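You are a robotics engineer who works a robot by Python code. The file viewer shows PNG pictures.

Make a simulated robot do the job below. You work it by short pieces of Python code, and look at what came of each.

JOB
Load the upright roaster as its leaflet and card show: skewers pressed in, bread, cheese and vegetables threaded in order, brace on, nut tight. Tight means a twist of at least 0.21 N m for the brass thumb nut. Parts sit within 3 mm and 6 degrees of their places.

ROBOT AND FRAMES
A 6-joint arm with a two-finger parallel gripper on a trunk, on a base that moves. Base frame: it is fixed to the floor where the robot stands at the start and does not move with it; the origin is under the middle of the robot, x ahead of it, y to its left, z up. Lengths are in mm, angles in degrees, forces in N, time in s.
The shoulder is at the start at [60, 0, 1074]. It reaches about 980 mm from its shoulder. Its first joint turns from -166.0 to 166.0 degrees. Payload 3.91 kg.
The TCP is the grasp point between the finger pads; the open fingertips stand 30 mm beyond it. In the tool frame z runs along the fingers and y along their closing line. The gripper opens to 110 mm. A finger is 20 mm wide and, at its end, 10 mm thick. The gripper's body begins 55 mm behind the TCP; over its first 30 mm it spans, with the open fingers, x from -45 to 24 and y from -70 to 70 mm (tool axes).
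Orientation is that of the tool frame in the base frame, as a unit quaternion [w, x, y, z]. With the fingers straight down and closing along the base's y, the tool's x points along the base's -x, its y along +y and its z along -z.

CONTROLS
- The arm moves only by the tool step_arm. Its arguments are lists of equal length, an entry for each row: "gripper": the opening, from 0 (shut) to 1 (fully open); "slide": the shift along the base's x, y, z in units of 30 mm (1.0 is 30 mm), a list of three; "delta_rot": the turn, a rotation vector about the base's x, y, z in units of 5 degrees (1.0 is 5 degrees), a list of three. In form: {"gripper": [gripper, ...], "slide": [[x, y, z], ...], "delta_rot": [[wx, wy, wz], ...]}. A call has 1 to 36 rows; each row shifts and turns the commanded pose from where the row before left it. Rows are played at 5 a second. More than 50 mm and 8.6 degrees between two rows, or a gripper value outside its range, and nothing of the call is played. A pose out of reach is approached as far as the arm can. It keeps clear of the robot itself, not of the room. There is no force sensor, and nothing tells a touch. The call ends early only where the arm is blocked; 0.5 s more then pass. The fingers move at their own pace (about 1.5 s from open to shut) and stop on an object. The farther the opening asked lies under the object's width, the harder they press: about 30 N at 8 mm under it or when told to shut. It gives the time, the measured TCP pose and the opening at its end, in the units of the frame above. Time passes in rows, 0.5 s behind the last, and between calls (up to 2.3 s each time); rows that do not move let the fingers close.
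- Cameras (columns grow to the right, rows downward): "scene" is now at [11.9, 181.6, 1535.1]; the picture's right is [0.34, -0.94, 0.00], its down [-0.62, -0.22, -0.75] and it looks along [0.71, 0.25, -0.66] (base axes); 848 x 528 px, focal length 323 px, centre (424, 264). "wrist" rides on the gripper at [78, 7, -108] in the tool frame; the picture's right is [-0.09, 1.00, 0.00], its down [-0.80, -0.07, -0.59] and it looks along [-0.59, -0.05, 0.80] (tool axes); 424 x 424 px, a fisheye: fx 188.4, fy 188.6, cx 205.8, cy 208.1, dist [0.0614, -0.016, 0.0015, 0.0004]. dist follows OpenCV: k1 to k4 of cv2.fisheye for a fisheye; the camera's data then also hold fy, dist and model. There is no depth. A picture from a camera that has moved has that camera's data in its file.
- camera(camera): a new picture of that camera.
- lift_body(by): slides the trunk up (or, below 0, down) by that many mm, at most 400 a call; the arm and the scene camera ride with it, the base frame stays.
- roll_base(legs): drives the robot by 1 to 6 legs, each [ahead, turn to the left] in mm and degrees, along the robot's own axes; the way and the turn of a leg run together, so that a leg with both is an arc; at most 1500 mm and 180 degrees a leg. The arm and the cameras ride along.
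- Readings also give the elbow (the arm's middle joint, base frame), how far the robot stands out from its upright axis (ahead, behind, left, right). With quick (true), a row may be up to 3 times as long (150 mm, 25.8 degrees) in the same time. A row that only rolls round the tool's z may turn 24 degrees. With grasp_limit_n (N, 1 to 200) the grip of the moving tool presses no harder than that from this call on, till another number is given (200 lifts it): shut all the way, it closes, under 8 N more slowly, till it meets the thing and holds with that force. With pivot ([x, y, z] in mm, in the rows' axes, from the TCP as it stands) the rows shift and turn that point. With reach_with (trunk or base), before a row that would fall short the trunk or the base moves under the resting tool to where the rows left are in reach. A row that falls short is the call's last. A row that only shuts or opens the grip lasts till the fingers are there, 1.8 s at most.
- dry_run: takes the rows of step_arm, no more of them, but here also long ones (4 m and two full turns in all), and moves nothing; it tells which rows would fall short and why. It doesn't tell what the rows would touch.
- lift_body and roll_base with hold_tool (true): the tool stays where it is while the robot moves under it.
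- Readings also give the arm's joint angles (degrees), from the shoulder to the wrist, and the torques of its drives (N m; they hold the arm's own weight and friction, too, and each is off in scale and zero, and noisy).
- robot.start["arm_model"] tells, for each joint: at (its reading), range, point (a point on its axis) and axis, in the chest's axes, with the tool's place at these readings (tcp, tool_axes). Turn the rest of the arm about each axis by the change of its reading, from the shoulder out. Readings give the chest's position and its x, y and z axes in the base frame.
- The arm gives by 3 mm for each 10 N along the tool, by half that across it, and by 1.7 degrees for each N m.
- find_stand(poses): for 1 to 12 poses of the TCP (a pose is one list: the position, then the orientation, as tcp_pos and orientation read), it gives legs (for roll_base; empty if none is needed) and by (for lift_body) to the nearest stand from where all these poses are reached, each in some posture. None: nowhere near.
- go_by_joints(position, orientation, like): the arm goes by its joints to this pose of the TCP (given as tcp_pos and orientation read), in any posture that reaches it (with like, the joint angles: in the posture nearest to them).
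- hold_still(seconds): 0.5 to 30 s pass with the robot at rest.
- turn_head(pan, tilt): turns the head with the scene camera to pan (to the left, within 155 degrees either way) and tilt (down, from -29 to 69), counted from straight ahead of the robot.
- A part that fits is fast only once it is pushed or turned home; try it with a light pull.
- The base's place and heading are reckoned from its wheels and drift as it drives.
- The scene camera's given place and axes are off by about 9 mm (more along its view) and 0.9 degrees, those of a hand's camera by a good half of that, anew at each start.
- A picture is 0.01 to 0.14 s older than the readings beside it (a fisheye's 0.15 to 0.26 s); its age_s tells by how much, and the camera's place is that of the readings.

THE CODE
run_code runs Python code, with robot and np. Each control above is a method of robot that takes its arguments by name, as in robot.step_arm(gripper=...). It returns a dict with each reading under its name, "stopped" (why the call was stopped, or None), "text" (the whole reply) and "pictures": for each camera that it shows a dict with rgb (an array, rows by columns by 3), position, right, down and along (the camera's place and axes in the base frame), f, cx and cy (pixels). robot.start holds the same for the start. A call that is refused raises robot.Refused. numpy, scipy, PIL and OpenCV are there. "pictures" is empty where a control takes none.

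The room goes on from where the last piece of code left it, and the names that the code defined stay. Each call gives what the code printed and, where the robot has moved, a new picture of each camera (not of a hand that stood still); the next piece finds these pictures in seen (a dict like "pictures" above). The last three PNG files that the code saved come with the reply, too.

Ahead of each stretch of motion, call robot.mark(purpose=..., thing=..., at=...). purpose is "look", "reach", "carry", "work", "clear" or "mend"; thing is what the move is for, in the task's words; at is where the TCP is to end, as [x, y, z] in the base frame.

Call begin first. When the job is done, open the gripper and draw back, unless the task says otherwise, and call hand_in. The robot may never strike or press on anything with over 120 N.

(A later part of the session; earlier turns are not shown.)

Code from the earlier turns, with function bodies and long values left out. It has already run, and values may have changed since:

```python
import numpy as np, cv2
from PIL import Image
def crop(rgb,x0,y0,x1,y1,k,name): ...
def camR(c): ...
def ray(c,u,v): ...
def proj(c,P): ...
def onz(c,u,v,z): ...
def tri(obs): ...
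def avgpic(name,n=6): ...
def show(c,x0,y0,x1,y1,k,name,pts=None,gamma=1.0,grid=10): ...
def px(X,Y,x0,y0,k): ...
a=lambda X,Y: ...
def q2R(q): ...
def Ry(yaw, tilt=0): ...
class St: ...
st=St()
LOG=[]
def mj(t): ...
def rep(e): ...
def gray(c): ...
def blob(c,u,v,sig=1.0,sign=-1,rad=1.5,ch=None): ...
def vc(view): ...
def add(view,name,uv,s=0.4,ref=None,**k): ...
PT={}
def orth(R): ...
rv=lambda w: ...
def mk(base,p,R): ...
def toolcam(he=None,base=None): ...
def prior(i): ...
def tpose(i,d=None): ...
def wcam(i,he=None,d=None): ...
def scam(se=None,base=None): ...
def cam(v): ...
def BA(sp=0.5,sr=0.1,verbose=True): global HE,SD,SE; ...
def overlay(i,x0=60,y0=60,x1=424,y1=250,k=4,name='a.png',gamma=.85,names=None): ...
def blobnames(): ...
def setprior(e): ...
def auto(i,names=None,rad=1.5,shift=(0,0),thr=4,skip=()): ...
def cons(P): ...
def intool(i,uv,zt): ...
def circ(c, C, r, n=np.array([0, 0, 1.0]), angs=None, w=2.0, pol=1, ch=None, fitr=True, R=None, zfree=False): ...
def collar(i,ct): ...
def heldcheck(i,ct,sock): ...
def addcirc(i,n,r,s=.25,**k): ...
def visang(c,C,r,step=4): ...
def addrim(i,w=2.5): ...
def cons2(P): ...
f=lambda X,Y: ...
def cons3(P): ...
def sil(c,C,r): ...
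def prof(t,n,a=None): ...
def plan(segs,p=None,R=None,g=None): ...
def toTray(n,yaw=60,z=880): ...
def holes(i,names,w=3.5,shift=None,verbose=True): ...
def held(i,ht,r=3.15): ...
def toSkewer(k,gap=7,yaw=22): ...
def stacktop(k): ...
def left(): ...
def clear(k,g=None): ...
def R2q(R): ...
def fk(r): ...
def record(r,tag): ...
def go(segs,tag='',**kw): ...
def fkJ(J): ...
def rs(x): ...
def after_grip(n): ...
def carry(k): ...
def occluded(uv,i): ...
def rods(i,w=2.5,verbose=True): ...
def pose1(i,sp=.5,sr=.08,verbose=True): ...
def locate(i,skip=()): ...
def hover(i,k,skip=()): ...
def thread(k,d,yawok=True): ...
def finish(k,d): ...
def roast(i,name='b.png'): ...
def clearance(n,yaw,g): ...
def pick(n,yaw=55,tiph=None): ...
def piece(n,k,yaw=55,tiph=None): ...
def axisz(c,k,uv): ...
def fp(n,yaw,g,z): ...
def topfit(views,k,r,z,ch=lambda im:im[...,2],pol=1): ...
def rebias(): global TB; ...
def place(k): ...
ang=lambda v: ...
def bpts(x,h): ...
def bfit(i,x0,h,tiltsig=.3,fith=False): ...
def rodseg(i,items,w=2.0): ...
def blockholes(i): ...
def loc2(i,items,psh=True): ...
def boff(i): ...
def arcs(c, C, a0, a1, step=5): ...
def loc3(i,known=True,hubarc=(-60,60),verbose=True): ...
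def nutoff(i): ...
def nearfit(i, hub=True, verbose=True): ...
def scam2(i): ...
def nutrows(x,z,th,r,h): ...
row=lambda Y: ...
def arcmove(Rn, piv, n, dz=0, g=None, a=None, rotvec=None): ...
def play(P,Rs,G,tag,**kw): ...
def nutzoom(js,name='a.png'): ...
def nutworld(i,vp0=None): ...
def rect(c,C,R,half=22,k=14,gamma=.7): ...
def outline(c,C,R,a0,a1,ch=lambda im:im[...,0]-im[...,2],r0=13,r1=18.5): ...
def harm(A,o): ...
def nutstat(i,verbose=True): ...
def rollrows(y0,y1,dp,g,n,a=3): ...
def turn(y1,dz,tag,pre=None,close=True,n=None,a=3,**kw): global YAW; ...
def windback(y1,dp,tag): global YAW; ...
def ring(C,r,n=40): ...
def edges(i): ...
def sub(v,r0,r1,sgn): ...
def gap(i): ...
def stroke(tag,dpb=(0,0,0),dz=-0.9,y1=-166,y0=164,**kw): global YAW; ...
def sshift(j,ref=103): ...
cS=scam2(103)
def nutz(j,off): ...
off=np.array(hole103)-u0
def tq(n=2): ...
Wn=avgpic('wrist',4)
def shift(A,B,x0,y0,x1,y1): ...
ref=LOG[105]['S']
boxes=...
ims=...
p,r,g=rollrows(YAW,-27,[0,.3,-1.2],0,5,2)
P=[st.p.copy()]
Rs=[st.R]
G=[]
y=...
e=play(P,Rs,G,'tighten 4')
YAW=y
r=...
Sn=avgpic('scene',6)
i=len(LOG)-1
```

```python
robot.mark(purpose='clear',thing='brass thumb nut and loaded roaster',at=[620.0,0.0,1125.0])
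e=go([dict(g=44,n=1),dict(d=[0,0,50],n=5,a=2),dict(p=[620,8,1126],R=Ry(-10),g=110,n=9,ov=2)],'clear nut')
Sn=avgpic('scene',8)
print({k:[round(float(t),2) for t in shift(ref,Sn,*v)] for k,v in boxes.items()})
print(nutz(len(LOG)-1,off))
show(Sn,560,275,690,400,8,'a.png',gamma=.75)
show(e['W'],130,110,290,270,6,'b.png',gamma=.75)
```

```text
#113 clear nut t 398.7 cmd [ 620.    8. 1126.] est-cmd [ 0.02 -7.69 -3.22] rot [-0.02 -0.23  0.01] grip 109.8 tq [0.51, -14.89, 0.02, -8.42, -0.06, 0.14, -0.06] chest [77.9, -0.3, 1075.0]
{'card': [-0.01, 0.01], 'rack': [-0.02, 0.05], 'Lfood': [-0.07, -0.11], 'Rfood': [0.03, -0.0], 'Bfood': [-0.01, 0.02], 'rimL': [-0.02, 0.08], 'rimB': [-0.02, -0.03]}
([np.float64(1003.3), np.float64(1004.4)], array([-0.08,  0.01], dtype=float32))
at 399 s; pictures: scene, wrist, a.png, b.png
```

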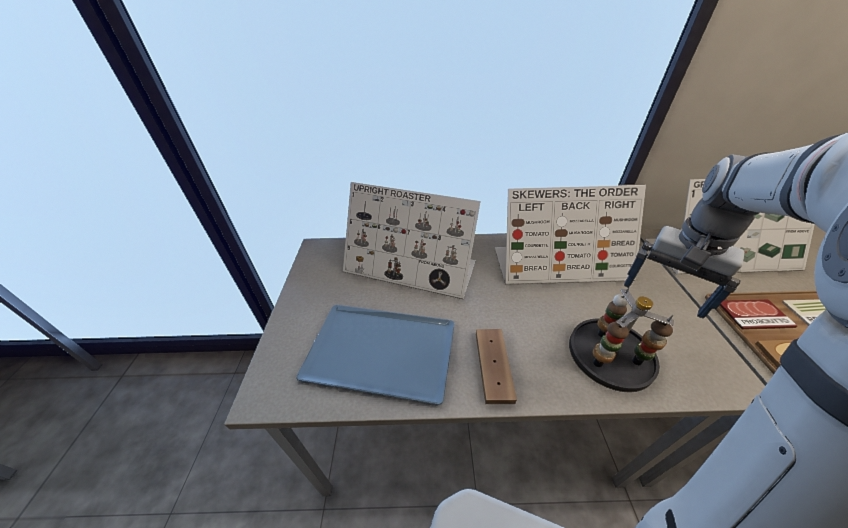

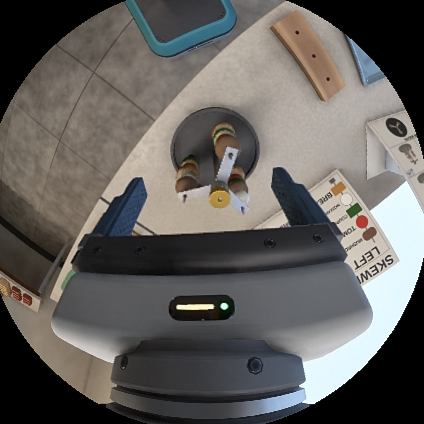

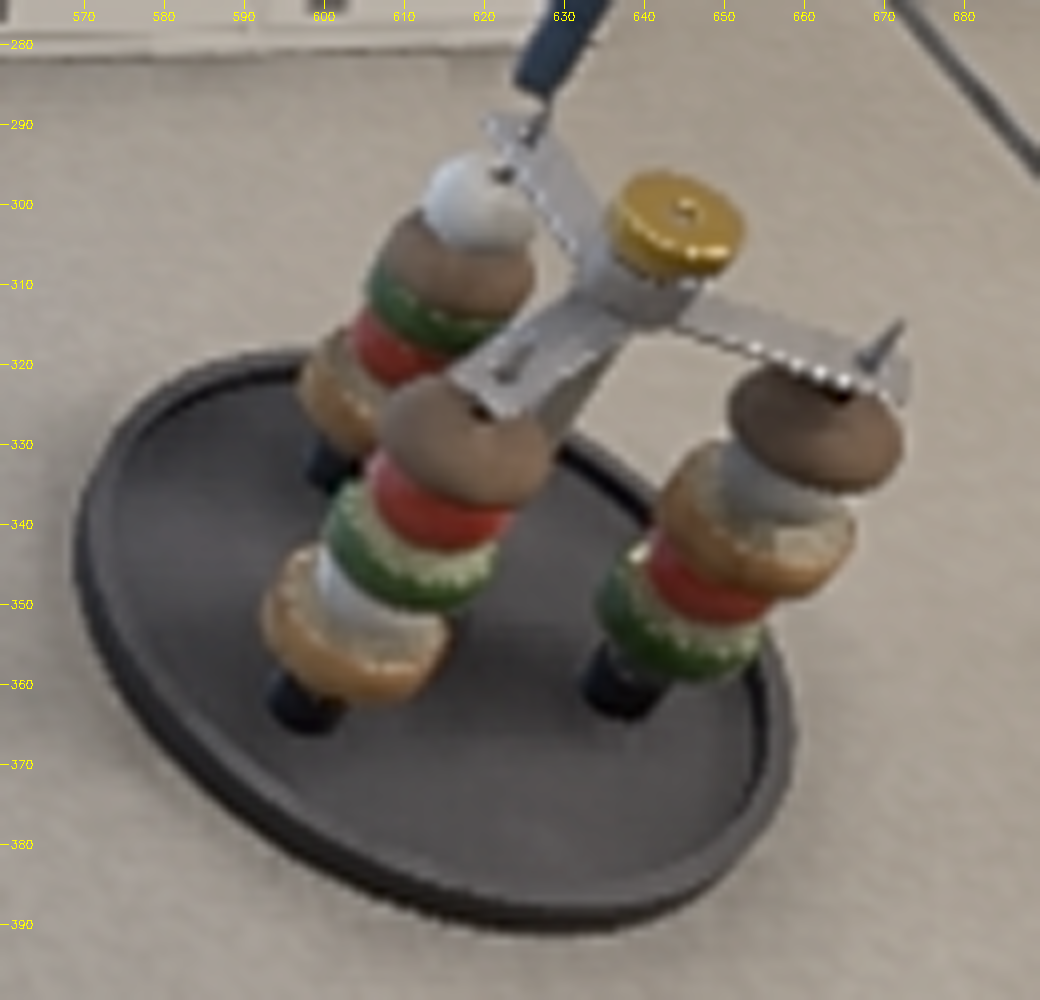

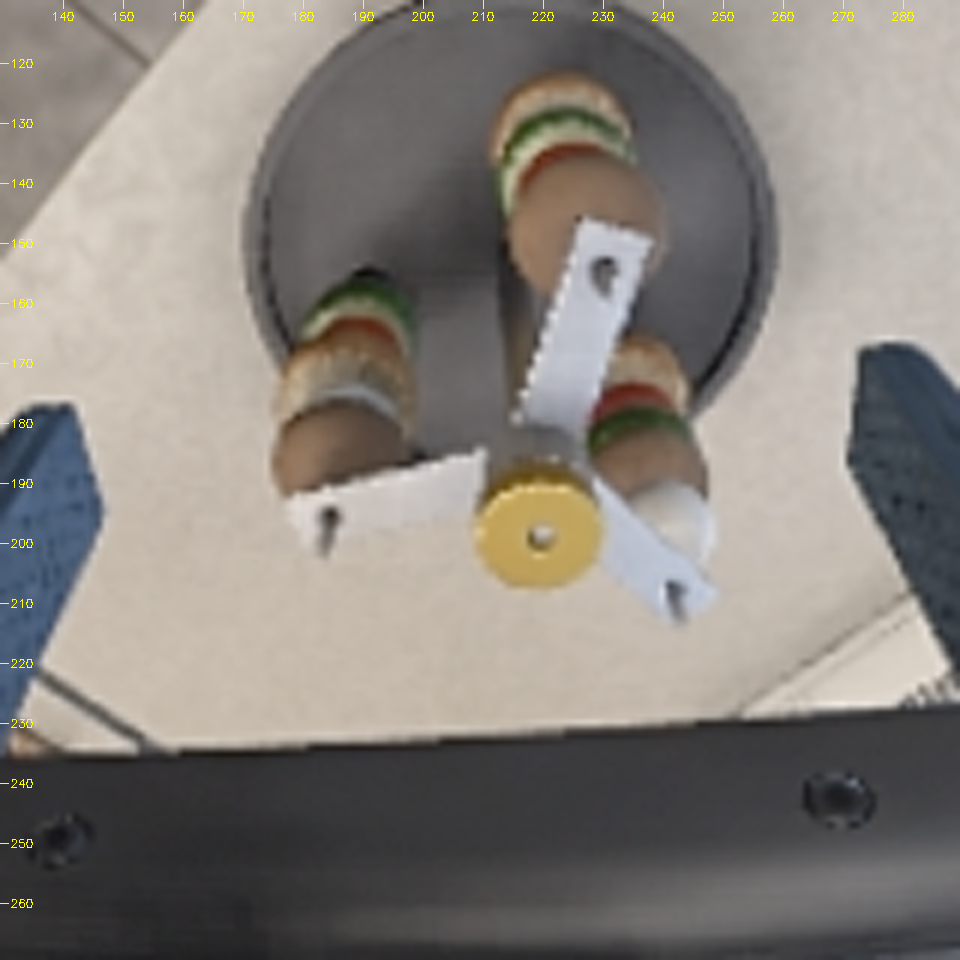

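Request:
hand_in()

```text
Handed in.
```

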